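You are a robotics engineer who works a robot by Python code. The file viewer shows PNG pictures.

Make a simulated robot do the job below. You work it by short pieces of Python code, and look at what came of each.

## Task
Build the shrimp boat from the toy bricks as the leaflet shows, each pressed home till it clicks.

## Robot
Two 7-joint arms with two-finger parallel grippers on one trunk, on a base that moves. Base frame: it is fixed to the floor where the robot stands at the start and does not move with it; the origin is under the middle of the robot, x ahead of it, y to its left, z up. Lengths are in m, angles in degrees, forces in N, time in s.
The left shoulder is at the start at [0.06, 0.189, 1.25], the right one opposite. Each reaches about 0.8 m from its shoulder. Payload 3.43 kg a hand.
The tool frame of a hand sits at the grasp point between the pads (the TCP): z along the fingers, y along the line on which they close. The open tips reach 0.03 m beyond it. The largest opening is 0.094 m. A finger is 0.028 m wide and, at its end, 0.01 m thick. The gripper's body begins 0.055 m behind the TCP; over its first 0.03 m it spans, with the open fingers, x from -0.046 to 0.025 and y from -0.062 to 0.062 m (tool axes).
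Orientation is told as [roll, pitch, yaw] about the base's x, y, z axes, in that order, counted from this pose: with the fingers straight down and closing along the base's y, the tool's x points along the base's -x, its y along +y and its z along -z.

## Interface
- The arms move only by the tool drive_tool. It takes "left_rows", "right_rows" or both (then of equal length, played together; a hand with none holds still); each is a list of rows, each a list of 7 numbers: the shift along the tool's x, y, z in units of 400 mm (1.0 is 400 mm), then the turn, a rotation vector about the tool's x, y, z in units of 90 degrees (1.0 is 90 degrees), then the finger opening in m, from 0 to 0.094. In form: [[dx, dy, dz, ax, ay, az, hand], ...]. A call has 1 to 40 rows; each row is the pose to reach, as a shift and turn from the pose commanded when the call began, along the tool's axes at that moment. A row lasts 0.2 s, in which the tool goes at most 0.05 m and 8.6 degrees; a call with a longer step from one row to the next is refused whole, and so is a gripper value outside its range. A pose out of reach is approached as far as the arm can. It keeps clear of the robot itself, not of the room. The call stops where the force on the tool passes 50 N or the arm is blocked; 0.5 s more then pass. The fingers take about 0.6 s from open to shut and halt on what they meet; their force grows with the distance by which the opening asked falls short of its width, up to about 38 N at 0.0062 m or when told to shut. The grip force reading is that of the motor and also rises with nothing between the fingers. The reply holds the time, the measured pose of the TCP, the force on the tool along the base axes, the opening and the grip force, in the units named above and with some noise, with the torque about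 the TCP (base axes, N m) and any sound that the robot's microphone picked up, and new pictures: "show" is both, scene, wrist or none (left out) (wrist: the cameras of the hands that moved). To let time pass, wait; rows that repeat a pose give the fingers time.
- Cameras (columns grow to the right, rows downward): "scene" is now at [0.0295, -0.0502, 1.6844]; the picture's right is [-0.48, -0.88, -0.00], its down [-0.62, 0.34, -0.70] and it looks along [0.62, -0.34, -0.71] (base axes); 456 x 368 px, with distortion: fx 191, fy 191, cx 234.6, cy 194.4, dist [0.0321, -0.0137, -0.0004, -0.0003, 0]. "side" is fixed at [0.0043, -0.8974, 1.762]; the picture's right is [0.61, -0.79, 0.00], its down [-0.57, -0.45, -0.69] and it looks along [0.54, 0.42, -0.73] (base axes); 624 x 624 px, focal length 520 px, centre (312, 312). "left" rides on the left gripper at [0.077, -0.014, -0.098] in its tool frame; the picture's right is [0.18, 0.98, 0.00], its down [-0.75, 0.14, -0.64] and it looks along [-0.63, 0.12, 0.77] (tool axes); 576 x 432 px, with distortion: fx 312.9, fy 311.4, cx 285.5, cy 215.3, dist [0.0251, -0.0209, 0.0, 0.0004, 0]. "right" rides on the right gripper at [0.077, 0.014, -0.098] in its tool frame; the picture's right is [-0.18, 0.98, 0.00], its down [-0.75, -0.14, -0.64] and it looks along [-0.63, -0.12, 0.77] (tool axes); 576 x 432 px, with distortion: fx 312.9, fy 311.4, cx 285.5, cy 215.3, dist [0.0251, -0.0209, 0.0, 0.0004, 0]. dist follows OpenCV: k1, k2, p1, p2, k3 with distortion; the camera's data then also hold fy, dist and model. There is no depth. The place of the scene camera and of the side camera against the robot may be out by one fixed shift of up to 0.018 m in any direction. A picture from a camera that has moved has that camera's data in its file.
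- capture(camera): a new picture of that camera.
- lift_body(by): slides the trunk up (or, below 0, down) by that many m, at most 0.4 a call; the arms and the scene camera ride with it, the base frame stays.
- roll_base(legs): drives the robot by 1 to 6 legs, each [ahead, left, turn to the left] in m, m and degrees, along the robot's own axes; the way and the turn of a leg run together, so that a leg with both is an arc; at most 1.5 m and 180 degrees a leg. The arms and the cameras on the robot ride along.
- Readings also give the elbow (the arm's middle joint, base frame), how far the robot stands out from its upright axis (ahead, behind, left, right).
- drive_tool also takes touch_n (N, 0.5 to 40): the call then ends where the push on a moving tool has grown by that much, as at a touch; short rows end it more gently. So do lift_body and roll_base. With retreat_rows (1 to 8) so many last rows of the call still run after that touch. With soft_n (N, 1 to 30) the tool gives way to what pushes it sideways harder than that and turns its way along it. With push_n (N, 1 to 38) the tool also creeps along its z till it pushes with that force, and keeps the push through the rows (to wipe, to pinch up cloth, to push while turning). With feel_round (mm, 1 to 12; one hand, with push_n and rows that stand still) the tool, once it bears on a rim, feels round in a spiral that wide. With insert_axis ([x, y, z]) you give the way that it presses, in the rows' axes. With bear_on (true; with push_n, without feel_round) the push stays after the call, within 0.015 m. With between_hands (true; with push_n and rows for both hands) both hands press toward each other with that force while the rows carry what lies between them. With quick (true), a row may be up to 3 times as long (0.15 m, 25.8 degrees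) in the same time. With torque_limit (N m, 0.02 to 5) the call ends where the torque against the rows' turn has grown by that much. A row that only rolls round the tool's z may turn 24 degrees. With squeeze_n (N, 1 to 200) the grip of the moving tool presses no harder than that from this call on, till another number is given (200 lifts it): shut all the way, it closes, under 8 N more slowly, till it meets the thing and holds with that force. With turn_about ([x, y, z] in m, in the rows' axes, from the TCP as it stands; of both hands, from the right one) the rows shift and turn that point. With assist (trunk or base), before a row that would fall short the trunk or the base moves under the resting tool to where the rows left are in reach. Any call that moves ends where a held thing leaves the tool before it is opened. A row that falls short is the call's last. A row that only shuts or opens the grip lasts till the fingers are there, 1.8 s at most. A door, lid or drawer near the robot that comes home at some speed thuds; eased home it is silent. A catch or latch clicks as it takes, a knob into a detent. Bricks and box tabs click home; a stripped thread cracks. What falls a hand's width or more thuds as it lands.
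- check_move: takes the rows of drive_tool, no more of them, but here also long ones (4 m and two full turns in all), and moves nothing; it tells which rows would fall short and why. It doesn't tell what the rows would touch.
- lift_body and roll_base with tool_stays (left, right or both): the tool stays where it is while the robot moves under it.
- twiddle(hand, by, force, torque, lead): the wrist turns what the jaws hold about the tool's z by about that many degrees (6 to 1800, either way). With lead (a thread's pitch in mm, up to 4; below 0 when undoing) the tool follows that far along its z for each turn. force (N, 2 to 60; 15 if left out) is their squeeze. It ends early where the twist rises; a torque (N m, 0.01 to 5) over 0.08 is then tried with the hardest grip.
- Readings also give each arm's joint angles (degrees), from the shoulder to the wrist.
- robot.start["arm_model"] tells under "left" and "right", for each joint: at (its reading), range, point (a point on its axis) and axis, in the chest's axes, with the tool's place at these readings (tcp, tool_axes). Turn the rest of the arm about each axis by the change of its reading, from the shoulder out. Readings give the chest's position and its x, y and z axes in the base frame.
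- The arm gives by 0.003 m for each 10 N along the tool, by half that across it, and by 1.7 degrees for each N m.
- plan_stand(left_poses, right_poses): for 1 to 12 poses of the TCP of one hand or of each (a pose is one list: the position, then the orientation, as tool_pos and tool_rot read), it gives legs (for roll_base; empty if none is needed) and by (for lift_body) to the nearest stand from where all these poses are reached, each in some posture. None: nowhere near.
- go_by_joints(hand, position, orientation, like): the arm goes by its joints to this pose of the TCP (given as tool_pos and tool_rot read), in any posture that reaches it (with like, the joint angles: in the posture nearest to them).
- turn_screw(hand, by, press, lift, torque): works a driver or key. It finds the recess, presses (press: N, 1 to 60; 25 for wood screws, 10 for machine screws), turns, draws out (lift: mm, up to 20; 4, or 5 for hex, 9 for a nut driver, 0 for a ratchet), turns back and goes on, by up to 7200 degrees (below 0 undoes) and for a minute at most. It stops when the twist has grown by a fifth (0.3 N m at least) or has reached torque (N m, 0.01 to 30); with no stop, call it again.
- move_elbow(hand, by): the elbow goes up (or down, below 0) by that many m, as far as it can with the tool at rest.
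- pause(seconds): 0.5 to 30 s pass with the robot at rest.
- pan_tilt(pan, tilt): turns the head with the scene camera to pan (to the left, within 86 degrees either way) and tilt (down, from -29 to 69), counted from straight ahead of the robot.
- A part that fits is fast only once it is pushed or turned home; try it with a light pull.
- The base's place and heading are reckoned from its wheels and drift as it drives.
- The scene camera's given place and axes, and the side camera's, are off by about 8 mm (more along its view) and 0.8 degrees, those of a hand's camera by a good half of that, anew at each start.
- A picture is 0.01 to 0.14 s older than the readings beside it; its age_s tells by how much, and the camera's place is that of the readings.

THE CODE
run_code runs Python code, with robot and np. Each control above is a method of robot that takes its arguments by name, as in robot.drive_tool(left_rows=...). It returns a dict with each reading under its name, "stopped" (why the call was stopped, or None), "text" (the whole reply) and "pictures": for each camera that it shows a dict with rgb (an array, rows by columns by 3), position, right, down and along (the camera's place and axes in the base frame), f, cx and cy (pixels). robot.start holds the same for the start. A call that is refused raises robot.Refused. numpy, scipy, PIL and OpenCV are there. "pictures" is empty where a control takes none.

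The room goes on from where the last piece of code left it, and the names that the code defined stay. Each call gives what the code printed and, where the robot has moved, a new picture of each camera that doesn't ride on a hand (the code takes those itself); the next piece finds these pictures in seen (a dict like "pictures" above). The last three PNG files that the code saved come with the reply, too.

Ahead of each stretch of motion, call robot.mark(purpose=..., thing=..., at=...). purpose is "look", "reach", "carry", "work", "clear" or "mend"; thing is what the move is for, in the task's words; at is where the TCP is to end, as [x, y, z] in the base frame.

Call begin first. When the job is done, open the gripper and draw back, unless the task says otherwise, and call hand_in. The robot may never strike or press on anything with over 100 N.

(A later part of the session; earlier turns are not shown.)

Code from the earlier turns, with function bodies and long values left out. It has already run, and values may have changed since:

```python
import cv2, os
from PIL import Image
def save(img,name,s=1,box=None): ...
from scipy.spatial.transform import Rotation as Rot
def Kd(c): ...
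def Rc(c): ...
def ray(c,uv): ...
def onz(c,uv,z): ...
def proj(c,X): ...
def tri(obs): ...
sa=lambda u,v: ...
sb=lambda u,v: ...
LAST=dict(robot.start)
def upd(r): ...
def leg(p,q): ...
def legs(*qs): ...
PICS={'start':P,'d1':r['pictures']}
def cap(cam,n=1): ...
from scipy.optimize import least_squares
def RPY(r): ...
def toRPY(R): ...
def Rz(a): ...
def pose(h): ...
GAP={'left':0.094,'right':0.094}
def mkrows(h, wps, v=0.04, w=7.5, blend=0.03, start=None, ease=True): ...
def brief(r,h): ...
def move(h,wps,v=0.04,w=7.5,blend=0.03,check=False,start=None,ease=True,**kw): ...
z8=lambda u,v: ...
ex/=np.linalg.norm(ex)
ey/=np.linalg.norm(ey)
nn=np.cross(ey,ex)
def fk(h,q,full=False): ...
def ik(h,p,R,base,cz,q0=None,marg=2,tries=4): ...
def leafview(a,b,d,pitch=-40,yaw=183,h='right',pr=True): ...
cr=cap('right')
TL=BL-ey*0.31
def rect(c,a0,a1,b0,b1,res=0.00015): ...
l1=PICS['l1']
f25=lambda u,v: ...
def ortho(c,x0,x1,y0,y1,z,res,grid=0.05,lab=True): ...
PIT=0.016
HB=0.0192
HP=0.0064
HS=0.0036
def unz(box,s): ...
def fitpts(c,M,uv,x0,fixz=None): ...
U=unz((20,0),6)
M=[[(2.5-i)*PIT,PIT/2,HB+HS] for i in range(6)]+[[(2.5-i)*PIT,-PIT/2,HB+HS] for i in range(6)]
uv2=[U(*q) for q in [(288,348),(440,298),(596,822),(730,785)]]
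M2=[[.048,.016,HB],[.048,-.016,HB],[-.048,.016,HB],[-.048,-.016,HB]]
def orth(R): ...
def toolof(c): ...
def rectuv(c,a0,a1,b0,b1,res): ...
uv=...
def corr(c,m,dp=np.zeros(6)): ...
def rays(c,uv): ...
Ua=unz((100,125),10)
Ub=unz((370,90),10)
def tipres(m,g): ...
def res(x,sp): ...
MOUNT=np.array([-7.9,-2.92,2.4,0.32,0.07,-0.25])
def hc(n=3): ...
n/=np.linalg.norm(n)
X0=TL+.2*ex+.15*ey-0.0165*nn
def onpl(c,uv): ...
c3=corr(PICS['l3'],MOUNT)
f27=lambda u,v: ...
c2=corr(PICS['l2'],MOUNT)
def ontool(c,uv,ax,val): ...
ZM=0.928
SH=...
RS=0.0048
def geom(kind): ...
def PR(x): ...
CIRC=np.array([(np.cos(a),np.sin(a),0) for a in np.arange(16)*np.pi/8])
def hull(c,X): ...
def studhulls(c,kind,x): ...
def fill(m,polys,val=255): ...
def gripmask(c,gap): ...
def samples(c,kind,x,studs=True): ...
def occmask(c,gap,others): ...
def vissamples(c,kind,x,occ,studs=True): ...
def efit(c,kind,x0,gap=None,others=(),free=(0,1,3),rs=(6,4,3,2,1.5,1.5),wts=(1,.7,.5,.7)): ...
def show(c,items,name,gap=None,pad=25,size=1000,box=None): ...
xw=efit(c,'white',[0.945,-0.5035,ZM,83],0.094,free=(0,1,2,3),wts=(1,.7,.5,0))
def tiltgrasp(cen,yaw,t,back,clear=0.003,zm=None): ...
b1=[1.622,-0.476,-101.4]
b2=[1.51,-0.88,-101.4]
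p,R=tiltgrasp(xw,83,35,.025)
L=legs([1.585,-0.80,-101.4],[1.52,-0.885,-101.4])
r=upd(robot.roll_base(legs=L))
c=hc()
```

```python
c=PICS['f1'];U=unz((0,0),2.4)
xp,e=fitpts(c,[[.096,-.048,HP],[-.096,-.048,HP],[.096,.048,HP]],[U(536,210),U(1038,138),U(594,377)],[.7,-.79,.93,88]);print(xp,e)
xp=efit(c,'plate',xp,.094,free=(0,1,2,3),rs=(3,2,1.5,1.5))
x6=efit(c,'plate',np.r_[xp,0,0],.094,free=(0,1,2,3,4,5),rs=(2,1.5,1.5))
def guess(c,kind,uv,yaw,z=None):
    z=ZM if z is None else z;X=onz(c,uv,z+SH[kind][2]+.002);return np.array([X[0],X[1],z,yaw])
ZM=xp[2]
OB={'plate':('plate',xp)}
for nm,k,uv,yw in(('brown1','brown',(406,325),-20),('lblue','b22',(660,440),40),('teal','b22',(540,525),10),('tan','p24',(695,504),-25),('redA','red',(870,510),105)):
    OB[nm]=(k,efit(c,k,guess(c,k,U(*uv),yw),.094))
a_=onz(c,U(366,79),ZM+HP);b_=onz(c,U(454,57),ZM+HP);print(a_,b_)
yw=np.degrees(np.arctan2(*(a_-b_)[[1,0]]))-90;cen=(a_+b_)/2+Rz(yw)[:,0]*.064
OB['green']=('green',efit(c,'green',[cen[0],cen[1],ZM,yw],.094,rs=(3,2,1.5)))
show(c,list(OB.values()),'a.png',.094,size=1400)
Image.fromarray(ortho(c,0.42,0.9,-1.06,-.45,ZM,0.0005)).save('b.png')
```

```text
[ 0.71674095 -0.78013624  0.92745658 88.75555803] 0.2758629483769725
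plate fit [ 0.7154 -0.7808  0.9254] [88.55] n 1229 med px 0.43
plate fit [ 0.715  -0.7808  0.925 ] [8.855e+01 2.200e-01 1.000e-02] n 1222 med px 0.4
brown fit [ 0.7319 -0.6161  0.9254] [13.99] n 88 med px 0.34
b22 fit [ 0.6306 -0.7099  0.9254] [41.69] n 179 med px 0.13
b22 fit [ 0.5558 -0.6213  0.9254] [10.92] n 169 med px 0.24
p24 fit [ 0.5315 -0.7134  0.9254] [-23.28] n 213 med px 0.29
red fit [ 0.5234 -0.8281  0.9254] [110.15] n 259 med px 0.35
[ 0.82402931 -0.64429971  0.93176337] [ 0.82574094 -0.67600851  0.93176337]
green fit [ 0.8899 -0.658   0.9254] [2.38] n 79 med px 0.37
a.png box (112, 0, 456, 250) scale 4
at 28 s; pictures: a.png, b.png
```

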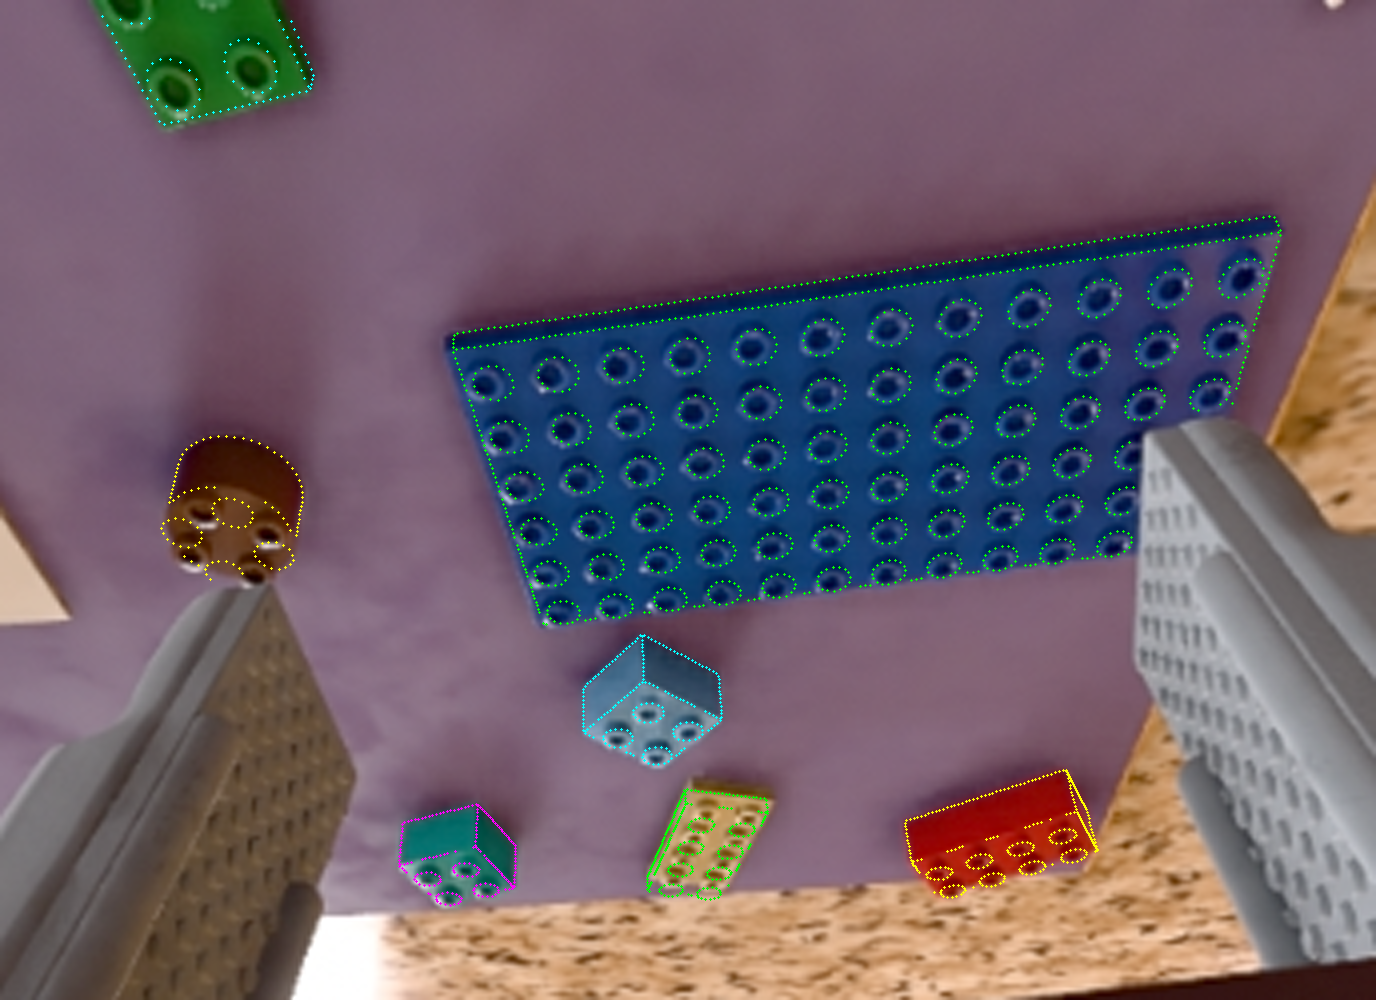

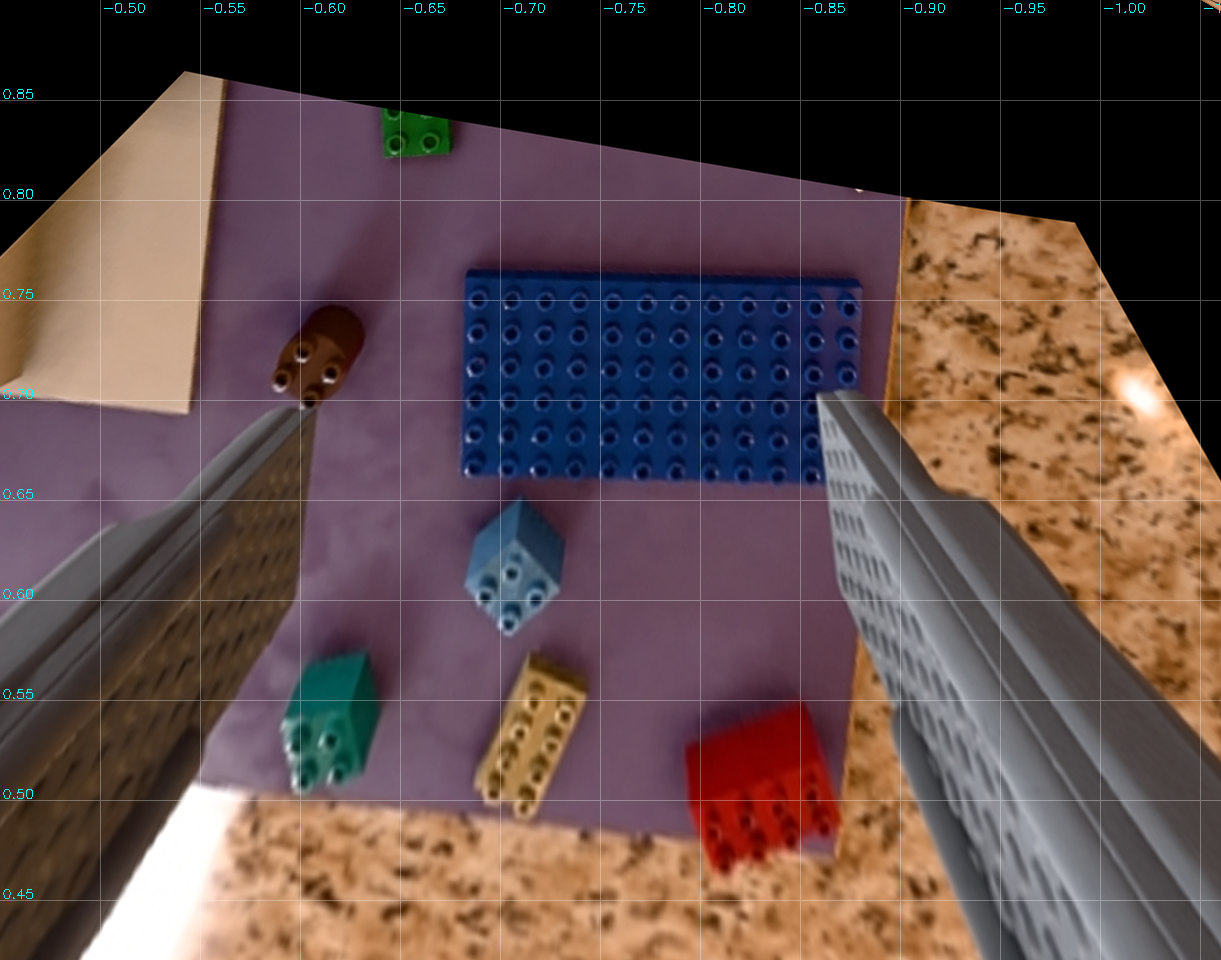

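```python
ZM=0.9265
def here():
    c=robot.capture(camera='right')['pictures']['right'];return toolof(c)
def go(wps,chk=True,**kw):
    st=kw.pop('start',None) or here()
    if chk:
        rows,_=mkrows('right',wps,kw.get('v',.04),kw.get('w',7.5),kw.get('blend',.03),st,kw.get('ease',True))
        t=robot.check_move(right_rows=rows)['text']
        if 'every row is in reach' not in t: raise Exception(t)
    return move('right',wps,start=st,**kw)
p,R=tiltgrasp([.948,-.497],83,35,.025)
move('right',[(p+[0,-.01,.075],R,.06),(p,R,.042)],check=True)
robot.mark(purpose='reach',thing='white 2x6 brick',at=p.tolist())
go([(p+[0,-.01,.075],R,.06)])
c=hc();PICS['f2']=c;save(c['rgb'],'a.png',2.4)
```

```text
17 every row is in reach
time=31.8; tool_pos=[0.9435, -0.5325, 1.0369]; tool_rot=[0.3, -34.9, 82.5]; contact_force=[-0.5, -0.6, -0.2]; torque=[0.03, -0.01, -0.03]; finger_gap=0.0607; finger_force=0.0; joint angles=[112.2, 44.8, 23.2, 71.7, -56.6, 38.0, 109.6]; elbow=[1.1007, -0.7587, 1.3919]; chest position=[1.5217, -0.884, 1.25]; stopped=None
  EXTRA: ["right joints allow a turn about the tool's z of: [70.0, -280.0]"]
at 32 s; pictures: scene, side, a.png
```

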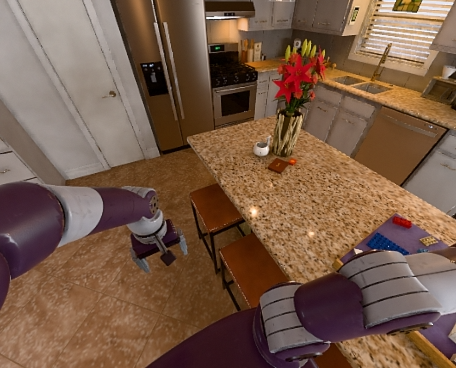

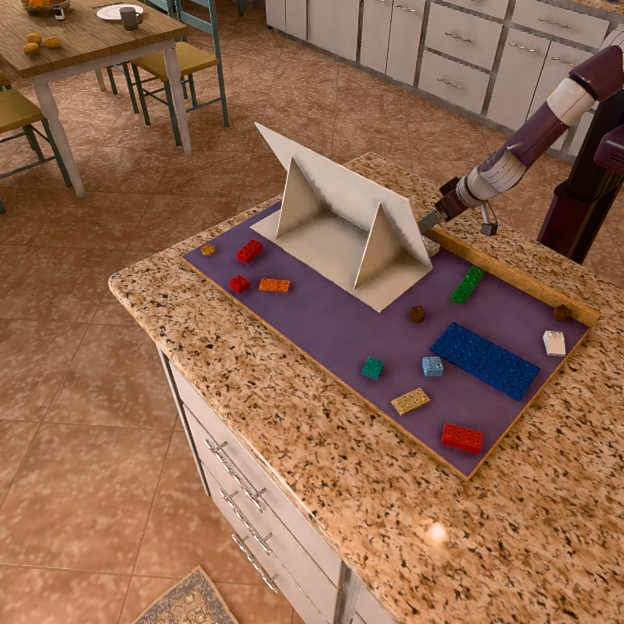

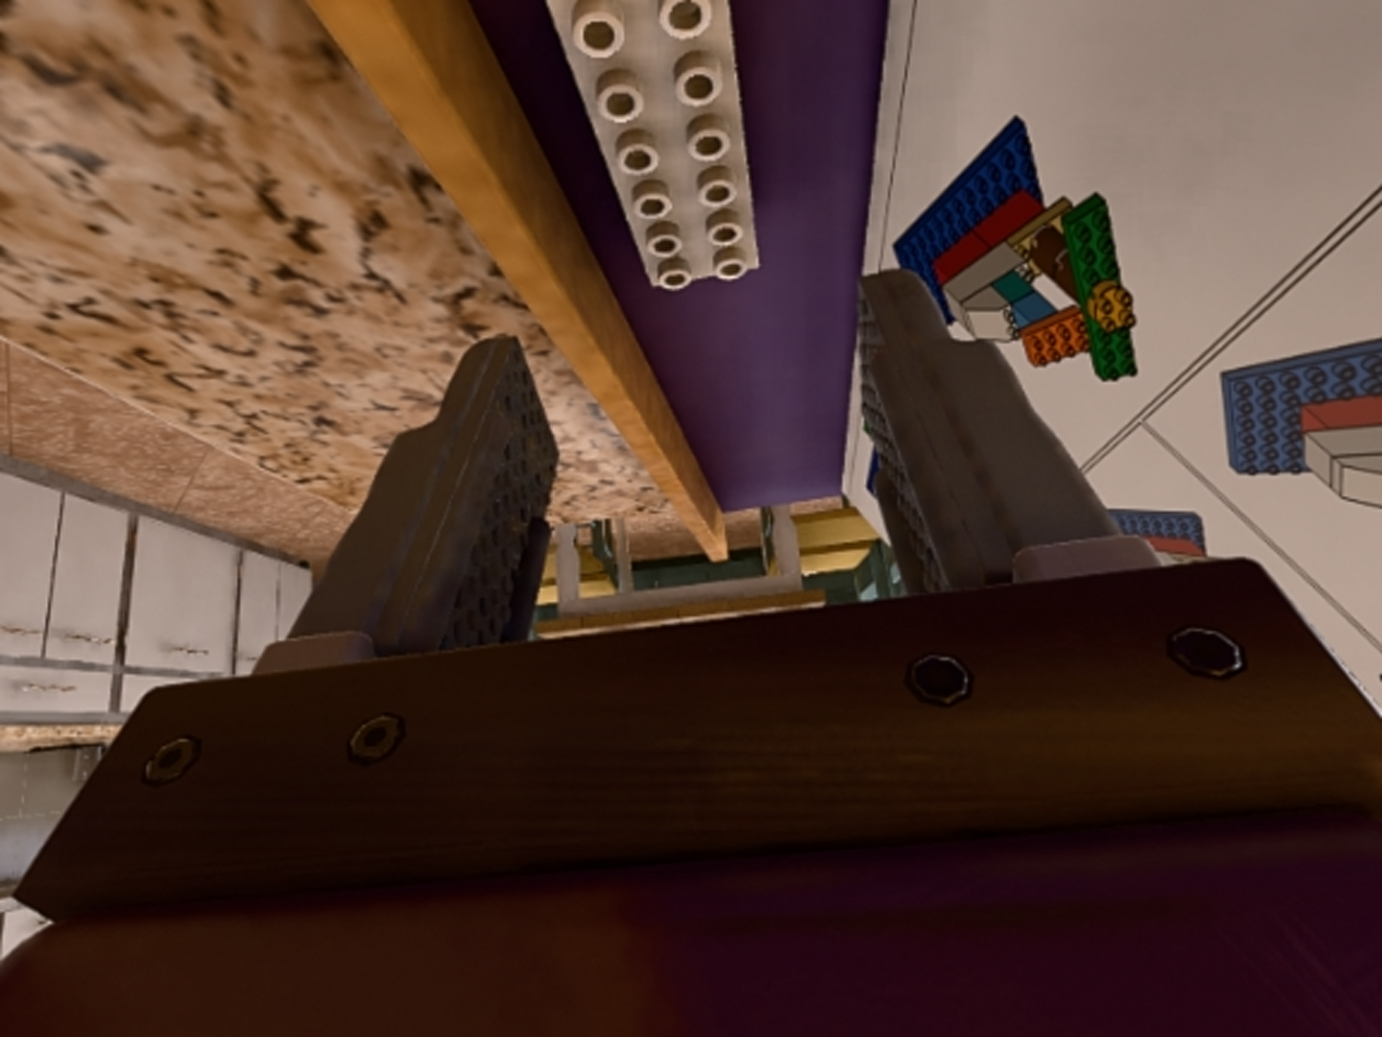

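```python
c=PICS['f2'];U=unz((0,0),2.4)
uv=[U(*q) for q in[(731,268),(724,233),(717,192),(708,145),(698,86),(685,16),(674,279),(664,244),(651,205),(637,159),(620,103),(597,35)]]
xs,e=fitpts(c,M,uv,[.95,-.5,.927,83]);print(xs,e)
xw=efit(c,'white',xs,.06,free=(0,1,2,3),rs=(3,2,1.5,1.5),wts=(1,.7,0,0))
xw=efit(c,'white',np.r_[xs[:2],ZM,xs[3]],.06,rs=(3,2,1.5,1.5),wts=(1,.7,0,0))
show(c,[('white',xs)],'a.png',.06)
Rw=Rz(xs[3])
for nm,q,z in(('fence foot',(470,0),ZM),('fence foot',(722,510),ZM),('fence top in',(375,0),.965),('fence top in',(726,558),.965),('leaf',(888,0),.93)):
    print(nm,(Rw.T@(onz(c,U(*q),z)-xs[:3])).round(4))
print(tri([(c,U(731,268))]+[(c,U(731,268))]) if 0 else '')
```

```text
[ 0.95055384 -0.49575009  0.92919398 83.15812769] 0.22870385687452455
white fit [ 0.9501 -0.498   0.9304] [83.1] n 121 med px 0.12
white fit [ 0.9507 -0.492   0.9265] [83.03] n 80 med px 0.14
a.png box (203, 0, 340, 144) scale 6
fence foot [-0.0322 -0.0357 -0.0027]
fence foot [ 0.3765 -0.0303 -0.0027]
fence top in [-0.0653 -0.0366  0.0358]
fence top in [ 0.3641 -0.0304  0.0358]
leaf [-0.0136  0.0501  0.0008]
at 32 s; pictures: a.png
```

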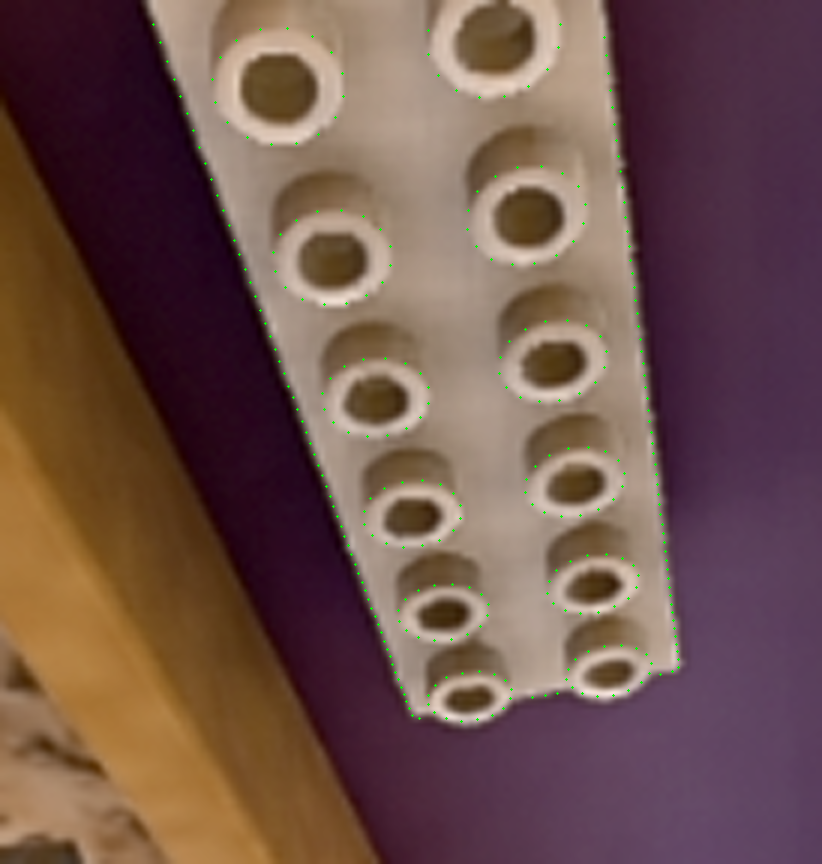

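```python
HS=0.0045;RS=0.0047;ZM=0.928
xw=np.array([.9505,-.4955,ZM,83.1])
p,R=tiltgrasp(xw,83.1,35,.026,clear=.004);p=p+R[:,1]*.001
robot.mark(purpose='reach',thing='white 2x6 brick',at=p.tolist())
go([(p+[0,0,.022],R,.040)],v=.03)
go([(p,R,.040)],v=.005,touch_n=6,ease=False)
def grip(g,**kw):
    r=upd(robot.drive_tool(right_rows=[[0,0,0,0,0,0,g]],**kw));GAP['right']=g;brief(r,'right');return r
if LAST['stopped'] is None: grip(0.0)
c=hc();PICS['f3']=c;save(c['rgb'],'a.png',2.4);print(c['tp'],p)
```

```text
time=32.9; tool_pos=[0.9445, -0.521, 0.9854]; tool_rot=[-0.4, -35.2, 83.2]; contact_force=[-0.3, 0.0, -0.7]; torque=[0.02, -0.02, 0.03]; finger_gap=0.0399; finger_force=0.0; joint angles=[113.1, 51.9, 25.1, 66.0, -61.3, 36.0, 113.6]; elbow=[1.0905, -0.7468, 1.3481]; chest position=[1.5216, -0.8839, 1.25]; stopped=None
  EXTRA: ["right joints allow a turn about the tool's z of: [70.0, -290.0]"]
time=34.3; tool_pos=[0.9429, -0.5224, 0.966]; tool_rot=[0.0, -34.8, 83.2]; contact_force=[-0.9, -0.1, -0.1]; torque=[0.0, 0.04, 0.0]; finger_gap=0.0399; finger_force=0.1; joint angles=[113.1, 54.6, 25.6, 63.8, -62.0, 35.2, 114.9]; elbow=[1.0875, -0.7447, 1.3314]; chest position=[1.5214, -0.8838, 1.25]; stopped=None
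  EXTRA: ["right joints allow a turn about the tool's z of: [70.0, -290.0]"]
time=34.9; tool_pos=[0.9427, -0.5224, 0.9662]; tool_rot=[-0.1, -34.8, 83.2]; contact_force=[0.6, 0.2, 0.3]; torque=[0.04, -0.01, 0.02]; finger_gap=0.0307; finger_force=38.2; joint angles=[113.0, 54.7, 25.5, 63.7, -61.8, 35.3, 114.8]; elbow=[1.0875, -0.7447, 1.3314]; chest position=[1.5215, -0.8838, 1.25]; stopped=None
  EXTRA: ['left_mean force: [-0.24, 0.04, 0.2]', 'right_mean force: [0.31, -0.12, 0.13]', "right joints allow a turn about the tool's z of: [70.0, -290.0]"]
[ 0.94426044 -0.52106458  0.96611537] [ 0.94638368 -0.52119155  0.96460463]
at 35 s; pictures: scene, side, a.png
```

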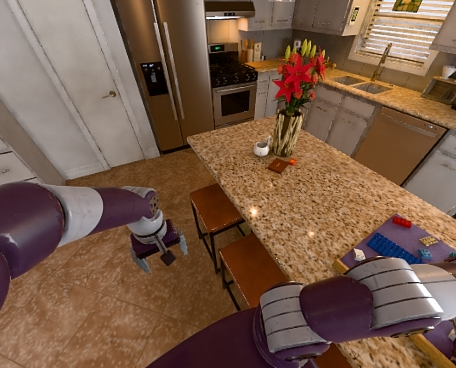

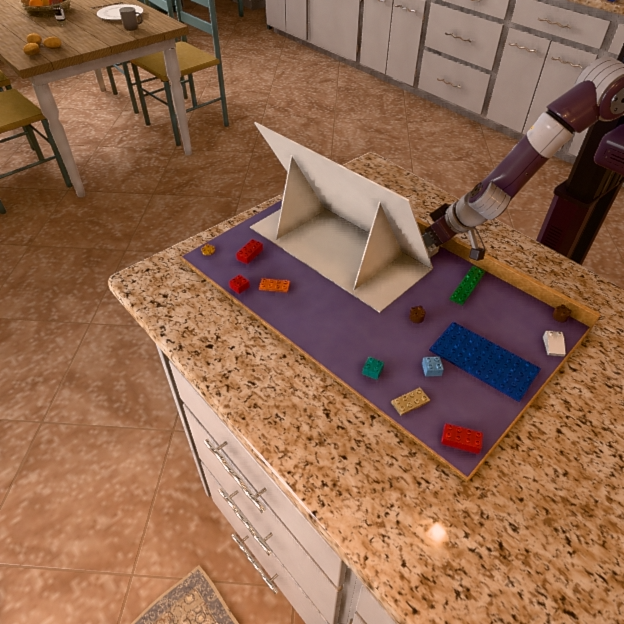

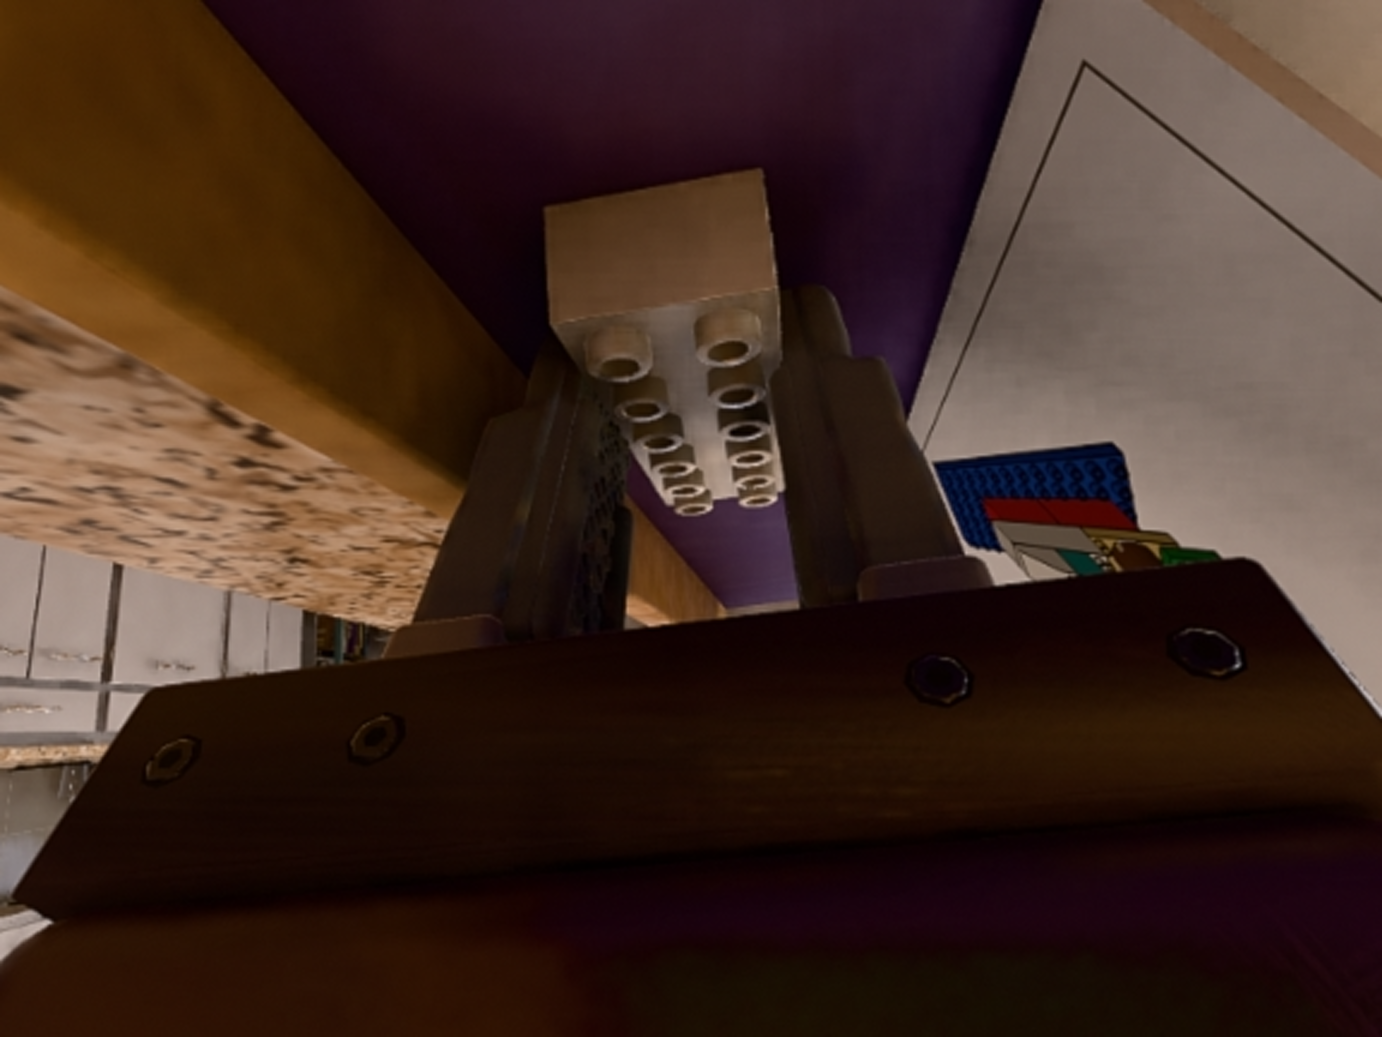

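```python
c=PICS['f3']
x=efit(c,'white',[.9475,-.4955,ZM,83.1,0,0],.0307,free=range(6),wts=(1,1,.7,1));show(c,[('white',x)],'b.png',.0307,size=700)
print('in tool',(c['tR'].T@(x[:3]-c['tp'])).round(4))
p0,R0_=here()
pA,RA=tiltgrasp([.655,-.637],171,35,.026);pA[2]=p0[2]
robot.mark(purpose='carry',thing='white 2x6 brick',at=pA.tolist())
go([(p0+[0,-.003,.06],R0_,0),([.92,-.665,1.04],RPY([0,-35,108]),0),([.79,-.675,1.035],RPY([0,-35,158]),0),(pA+[0,0,.055],RA,0),(pA+[0,0,.01],RA,0)],blend=.025)
c=hc();PICS['f4']=c;save(c['rgb'],'a.png',2);print(c['tp'],pA)
```

```text
white fit [ 0.948  -0.4946  0.9296] [82.64  0.27  0.52] n 170 med px 0.27
b.png box (201, 44, 348, 239) scale 3
in tool [-0.0012 -0.0004  0.0452]
time=40.0; tool_pos=[0.6825, -0.6438, 0.9771]; tool_rot=[0.1, -35.0, 171.1]; contact_force=[0.1, -0.7, 0.2]; torque=[-0.02, 0.01, 0.0]; finger_gap=0.0307; finger_force=37.7; joint angles=[104.0, 89.9, -0.8, 23.3, 16.3, 34.4, -26.8]; elbow=[1.038, -0.7759, 1.2181]; chest position=[1.5224, -0.8833, 1.2495]; stopped=None
  EXTRA: ["right joints allow a turn about the tool's z of: [200.0, -150.0]"]
[ 0.68242306 -0.64221678  0.97505228] [ 0.6806799  -0.6410673   0.96611537]
at 40 s; pictures: scene, side, b.png, a.png
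```

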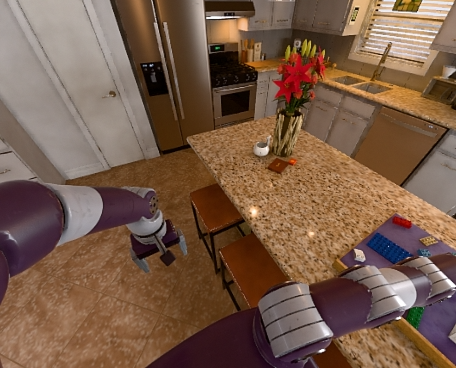

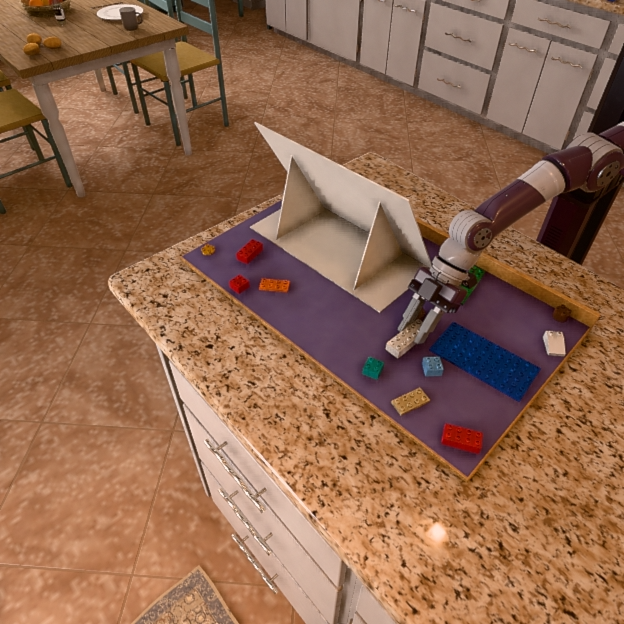

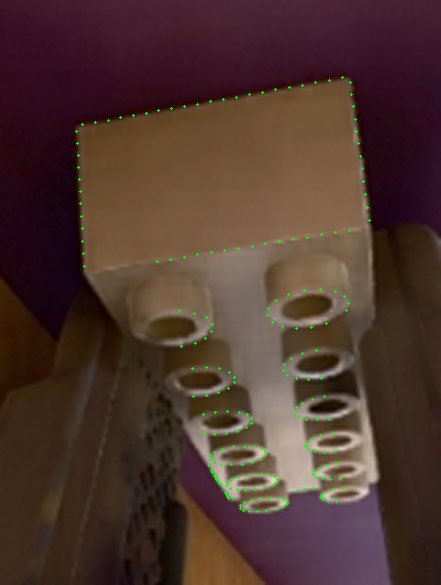

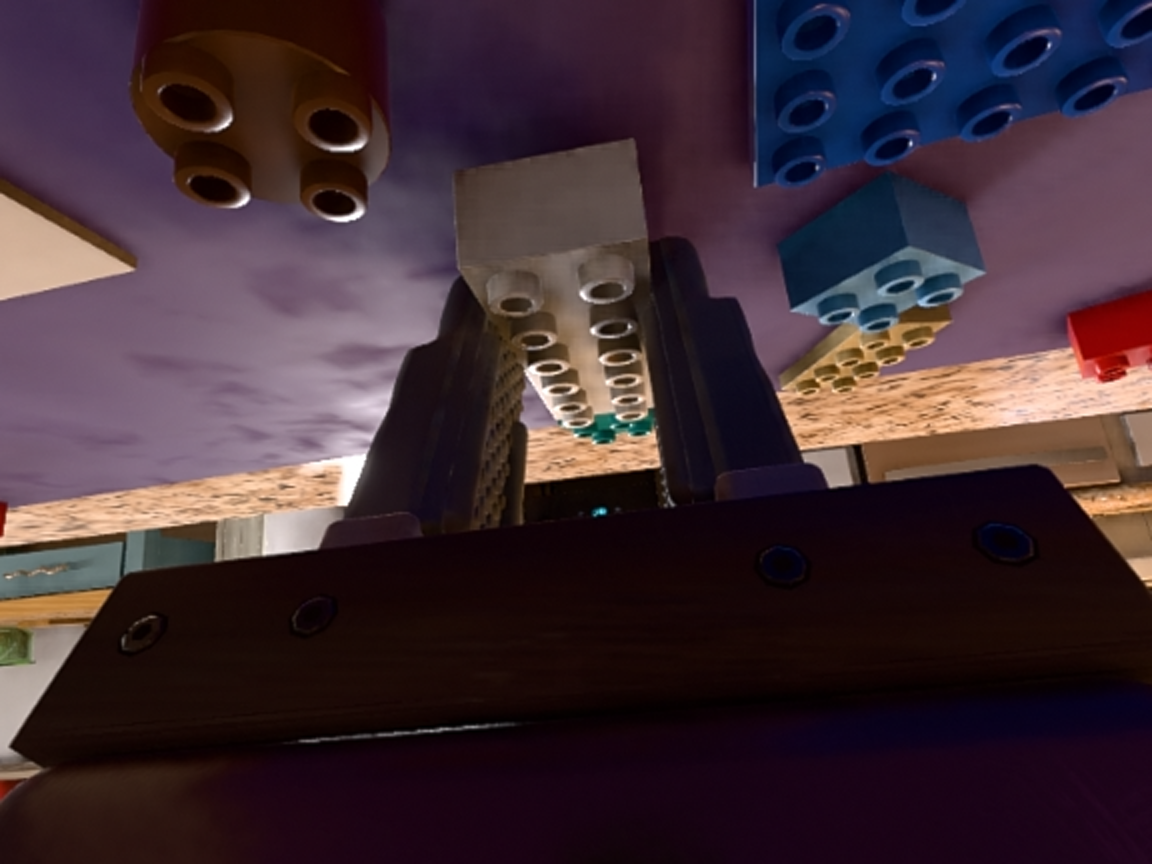

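```python
p0,Rn=here()
go([(p0-[0,0,.013],Rn,0)],v=.003,touch_n=2.5,ease=False)
print(here()[0])
robot.mark(purpose='clear',thing='white 2x6 brick',at=(p0+[0.02,0,.05]).tolist())
grip(.044)
pg,Rg=tiltgrasp([.8895,-.658],183,25,.028,clear=.001)
robot.mark(purpose='reach',thing='green 2x8 plate',at=pg.tolist())
go([(p0+[0.015,-.002,.05],Rn,.044),(pg+[0.01,0,.075],Rg,.046)])
c=hc();PICS['f5']=c;save(c['rgb'],'a.png',2)
xg=efit(c,'green',[.8895,-.658,ZM,3],.046);xg2=efit(c,'green',xg,.046,free=(0,1,2,3),rs=(3,2,1.5));show(c,[('green',xg)],'b.png',.046)
```

```text
time=41.8; tool_pos=[0.681, -0.6441, 0.9658]; tool_rot=[0.1, -35.0, 171.1]; contact_force=[0.7, 0.2, 0.4]; torque=[0.0, -0.03, 0.0]; finger_gap=0.0307; finger_force=37.6; joint angles=[103.9, 99.7, -9.9, 19.0, 14.8, 38.0, -24.9]; elbow=[1.0429, -0.7743, 1.1891]; chest position=[1.5218, -0.8837, 1.2509]; stopped=stopped in row 5 (right hand): the force on the tool changed by as much as was asked; the commanded pose now lies on the row's line, as far along as the tool got
  EXTRA: ["right joints allow a turn about the tool's z of: [190.0, -140.0]", "stopped in row 5 (right hand): the force on the tool changed by as much as was asked; the commanded pose now lies on the row's line, as far along as the tool got"]
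[ 0.68139089 -0.64356286  0.96592233]
time=42.5; tool_pos=[0.6811, -0.6438, 0.9662]; tool_rot=[0.0, -35.0, 171.1]; contact_force=[-0.4, -1.1, 0.4]; torque=[0.01, -0.02, -0.01]; finger_gap=0.0433; finger_force=0.0; joint angles=[103.9, 100.1, -10.5, 19.0, 14.7, 38.1, -24.8]; elbow=[1.0429, -0.7743, 1.1891]; chest position=[1.5218, -0.8837, 1.251]; stopped=None
  EXTRA: ['left_mean force: [0.11, -0.01, 0.1]', 'right_mean force: [-0.17, -0.14, 0.16]', "right joints allow a turn about the tool's z of: [190.0, -140.0]"]
time=44.8; tool_pos=[0.9269, -0.6558, 1.0383]; tool_rot=[-0.2, -25.1, -176.5]; contact_force=[0.8, 0.3, -0.8]; torque=[-0.05, -0.02, 0.04]; finger_gap=0.0466; finger_force=0.1; joint angles=[118.3, 22.4, 44.9, 78.0, 48.0, 22.4, -85.4]; elbow=[1.1558, -0.769, 1.4286]; chest position=[1.5232, -0.8842, 1.2517]; stopped=None
  EXTRA: ["right joints allow a turn about the tool's z of: [270.0, -100.0]"]
green fit [ 0.8881 -0.6594  0.928 ] [3.75] n 351 med px 0.38
green fit [ 0.8863 -0.6593  0.926 ] [3.62] n 365 med px 0.32
b.png box (214, 0, 346, 172) scale 5
at 45 s; pictures: scene, side, a.png, b.png
```

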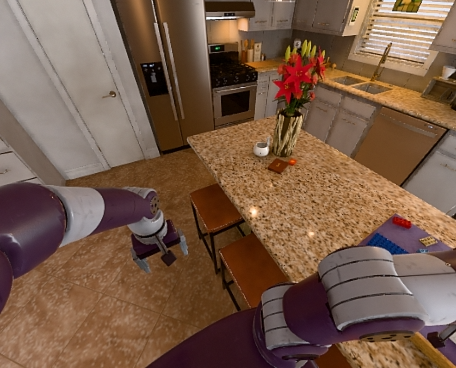

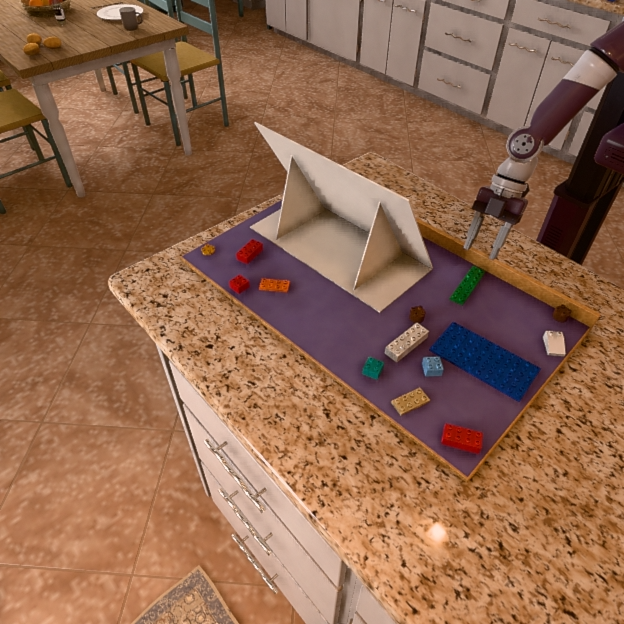

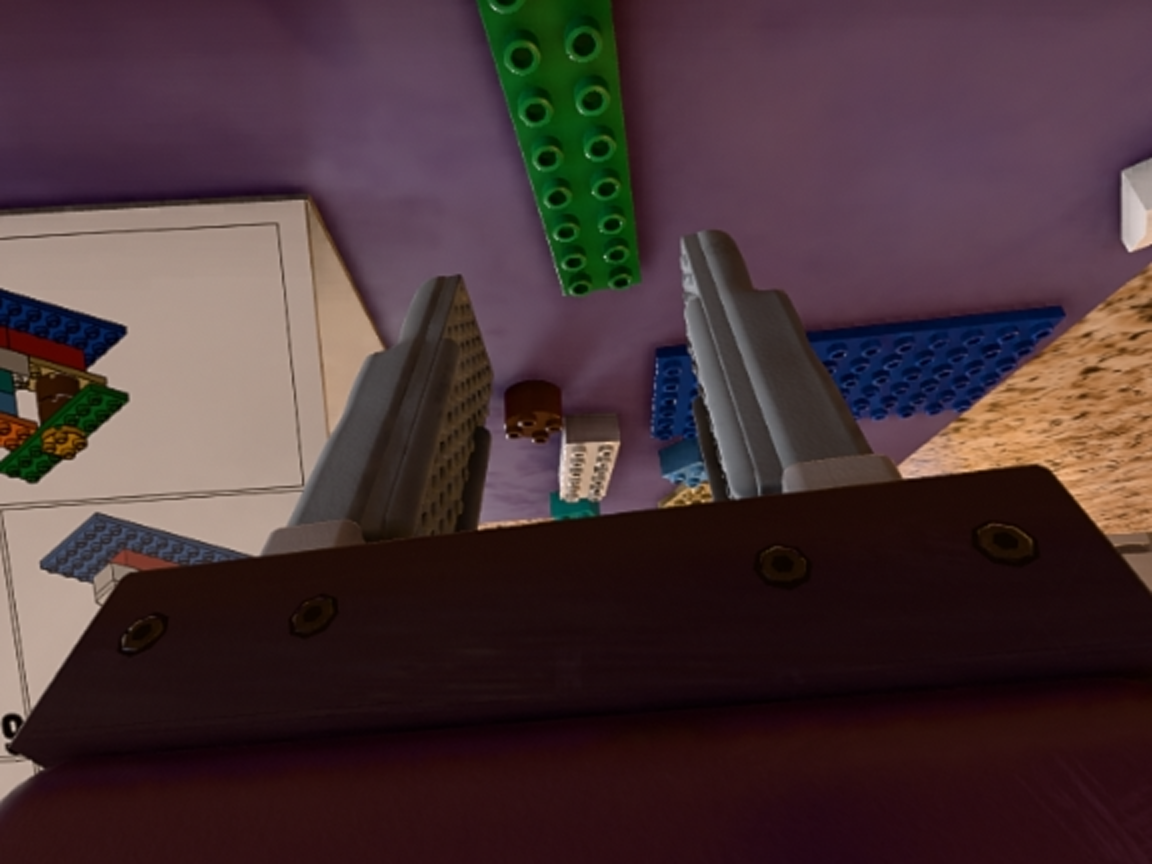

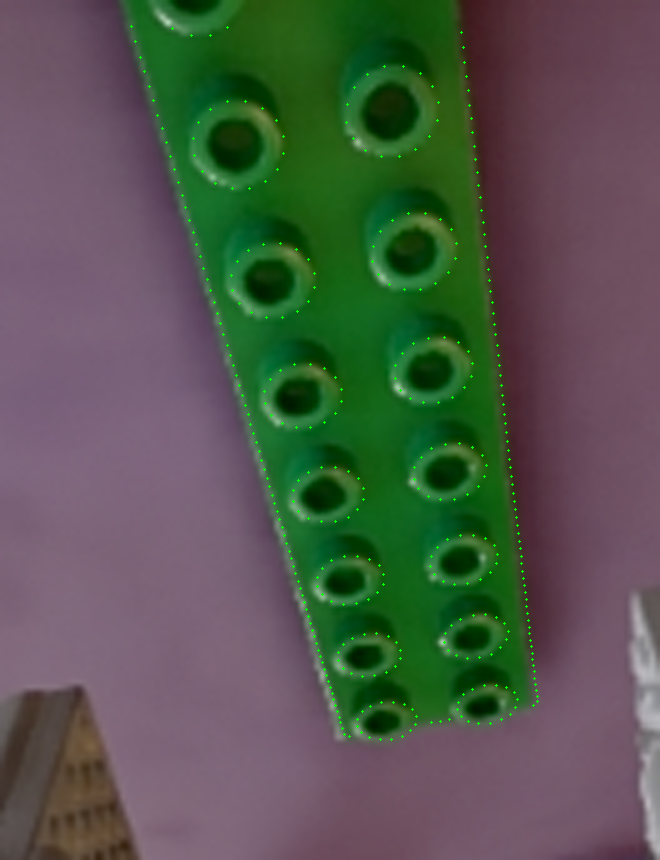

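```python
pg,Rg=tiltgrasp([.888,-.659],183.7,25,.024,clear=.0)
robot.mark(purpose='reach',thing='green 2x8 plate',at=pg.tolist())
def down_touch(p,R,g,back=0.0007,tn=2.5,v=.002):
    st=here();rows,_=mkrows('right',[(p,R,g)],v,7.5,.0001,st,False)
    last=list(rows[-1]);last[:3]=list(np.array(last[:3])+st[1].T@[0,0,back]/.4)
    if back: r=upd(robot.drive_tool(right_rows=rows+[last],touch_n=tn,retreat_rows=1))
    else: r=upd(robot.drive_tool(right_rows=rows,touch_n=tn))
    GAP['right']=g;brief(r,'right');return r
go([(pg+[0,0,.035],Rg,.044),(pg+[0,0,.007],Rg,.044)],v=.03,blend=.01)
down_touch(pg-[0,0,.004],Rg,.044)
print(here()[0],pg)
grip(0)
c=hc();PICS['f6']=c;save(c['rgb'],'a.png',2);print(c['tp'])
```

```text
time=45.9; tool_pos=[0.9111, -0.656, 0.9671]; tool_rot=[0.5, -25.2, -176.5]; contact_force=[0.4, 0.1, -0.1]; torque=[0.01, 0.04, 0.03]; finger_gap=0.0437; finger_force=0.1; joint angles=[117.1, 33.1, 50.1, 65.7, 55.1, 20.5, -92.4]; elbow=[1.1313, -0.7547, 1.3666]; chest position=[1.5232, -0.8842, 1.2517]; stopped=None
  EXTRA: ["right joints allow a turn about the tool's z of: [290.0, -100.0]"]
time=47.7; tool_pos=[0.9107, -0.6581, 0.966]; tool_rot=[0.2, -25.1, -176.3]; contact_force=[0.0, -0.6, 0.0]; torque=[0.03, -0.02, 0.02]; finger_gap=0.0437; finger_force=0.0; joint angles=[116.8, 32.9, 50.9, 65.2, 55.9, 20.0, -92.9]; elbow=[1.1307, -0.7537, 1.3686]; chest position=[1.5231, -0.8842, 1.2517]; stopped=None
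  EXTRA: ["right joints allow a turn about the tool's z of: [290.0, -100.0]", 'a touch in row 4; it went on from row 7']
[ 0.91136986 -0.65809739  0.9657468 ] [ 0.91194997 -0.65745122  0.96110589]
time=48.5; tool_pos=[0.9104, -0.6582, 0.9661]; tool_rot=[0.2, -25.1, -176.3]; contact_force=[0.0, -0.5, 0.2]; torque=[-0.01, 0.02, 0.0]; finger_gap=0.0305; finger_force=38.4; joint angles=[116.8, 33.0, 50.7, 65.3, 55.6, 20.1, -92.6]; elbow=[1.1318, -0.7554, 1.3658]; chest position=[1.5231, -0.8842, 1.2517]; stopped=None
  EXTRA: ['left_mean force: [-0.28, 0.0, 0.07]', 'right_mean force: [0.31, -0.01, 0.27]', "right joints allow a turn about the tool's z of: [290.0, -100.0]"]
[ 0.91102893 -0.65815965  0.96582128]
at 49 s; pictures: scene, side, a.png
```

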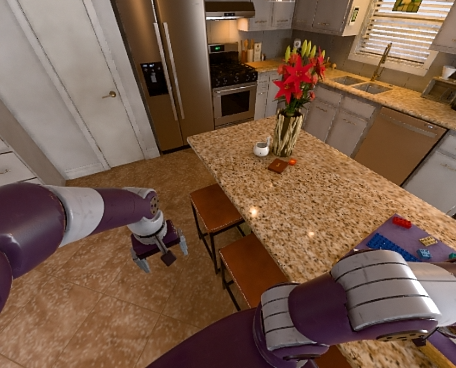

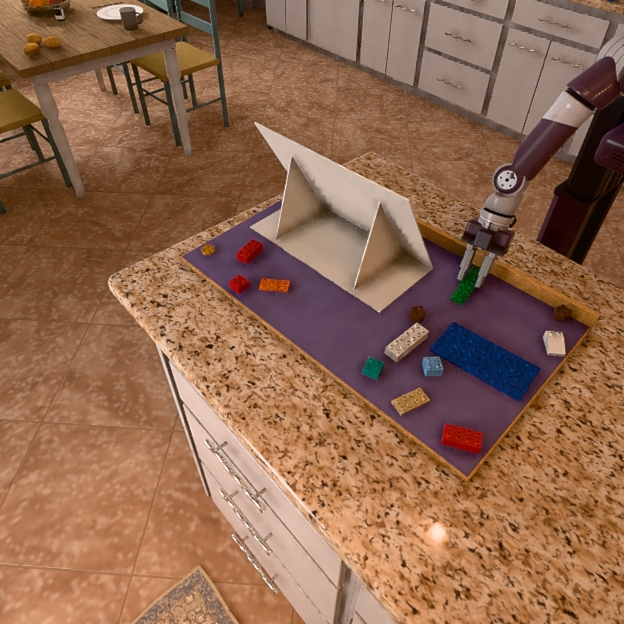

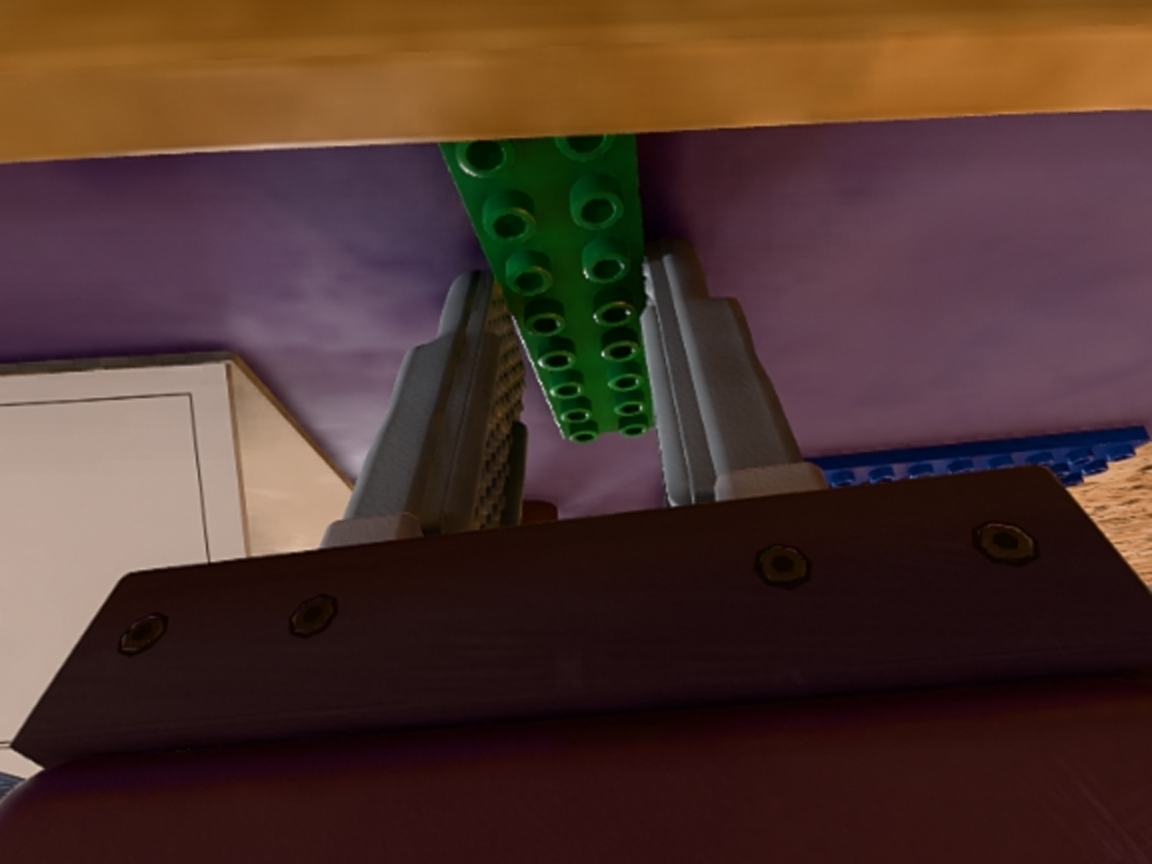

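```python
c=PICS['f6'];U=unz((0,0),2)
Mg=[[(-3.5+i)*PIT,PIT/2,HP+HS] for i in range(8)]+[[(-3.5+i)*PIT,-PIT/2,HP+HS] for i in range(7)]
uv=[U(*q) for q in[(583,437),(575,415),(566,390),(556,359),(544,323),(529,278),(510,224),(484,156),(633,430),(630,408),(625,382),(620,351),(613,314),(606,267),(596,210)]]
x,e=fitpts(c,Mg,uv,[.888,-.659,.928,3]);print(x,e)
x=efit(c,'green',np.r_[x,0,0],.0305,free=range(6),rs=(2,1.5,1.5),wts=(.7,.7,1,.7))
print('tip corner z',(c['tp']+c['tR']@[.014,0,.03])[2])
c5=PICS['f5']
print('stud tri',tri([(c,U(583,437)),(c5,U(580,288))]),tri([(c,U(596,210)),(c5,U(583,43))]),tri([(c,U(510,224)),(c5,U(521,58))]))
show(c,[('green',x)],'a.png',.0305,box=(200,60,380,230))
```

```text
[ 0.88869943 -0.65905041  0.92821413  3.30380926] 0.3740874322944835
green fit [ 0.8884 -0.6596  0.9282] [ 3.55 -1.49  0.02] n 263 med px 0.27
tip corner z 0.9327156160357617
stud tri (array([ 0.83239338, -0.65423988,  0.93928636]), [1.9781271052657626e-05, 1.978127105241868e-05]) (array([ 0.92919948, -0.66458668,  0.93924707]), [0.00013848125717905722, 0.00013848125717927948]) (array([ 0.92609682, -0.64832143,  0.93680413]), [0.00020737624721925955, 0.0002073762472193111])
a.png box (200, 60, 380, 230) scale 5
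at 49 s; pictures: a.png
```

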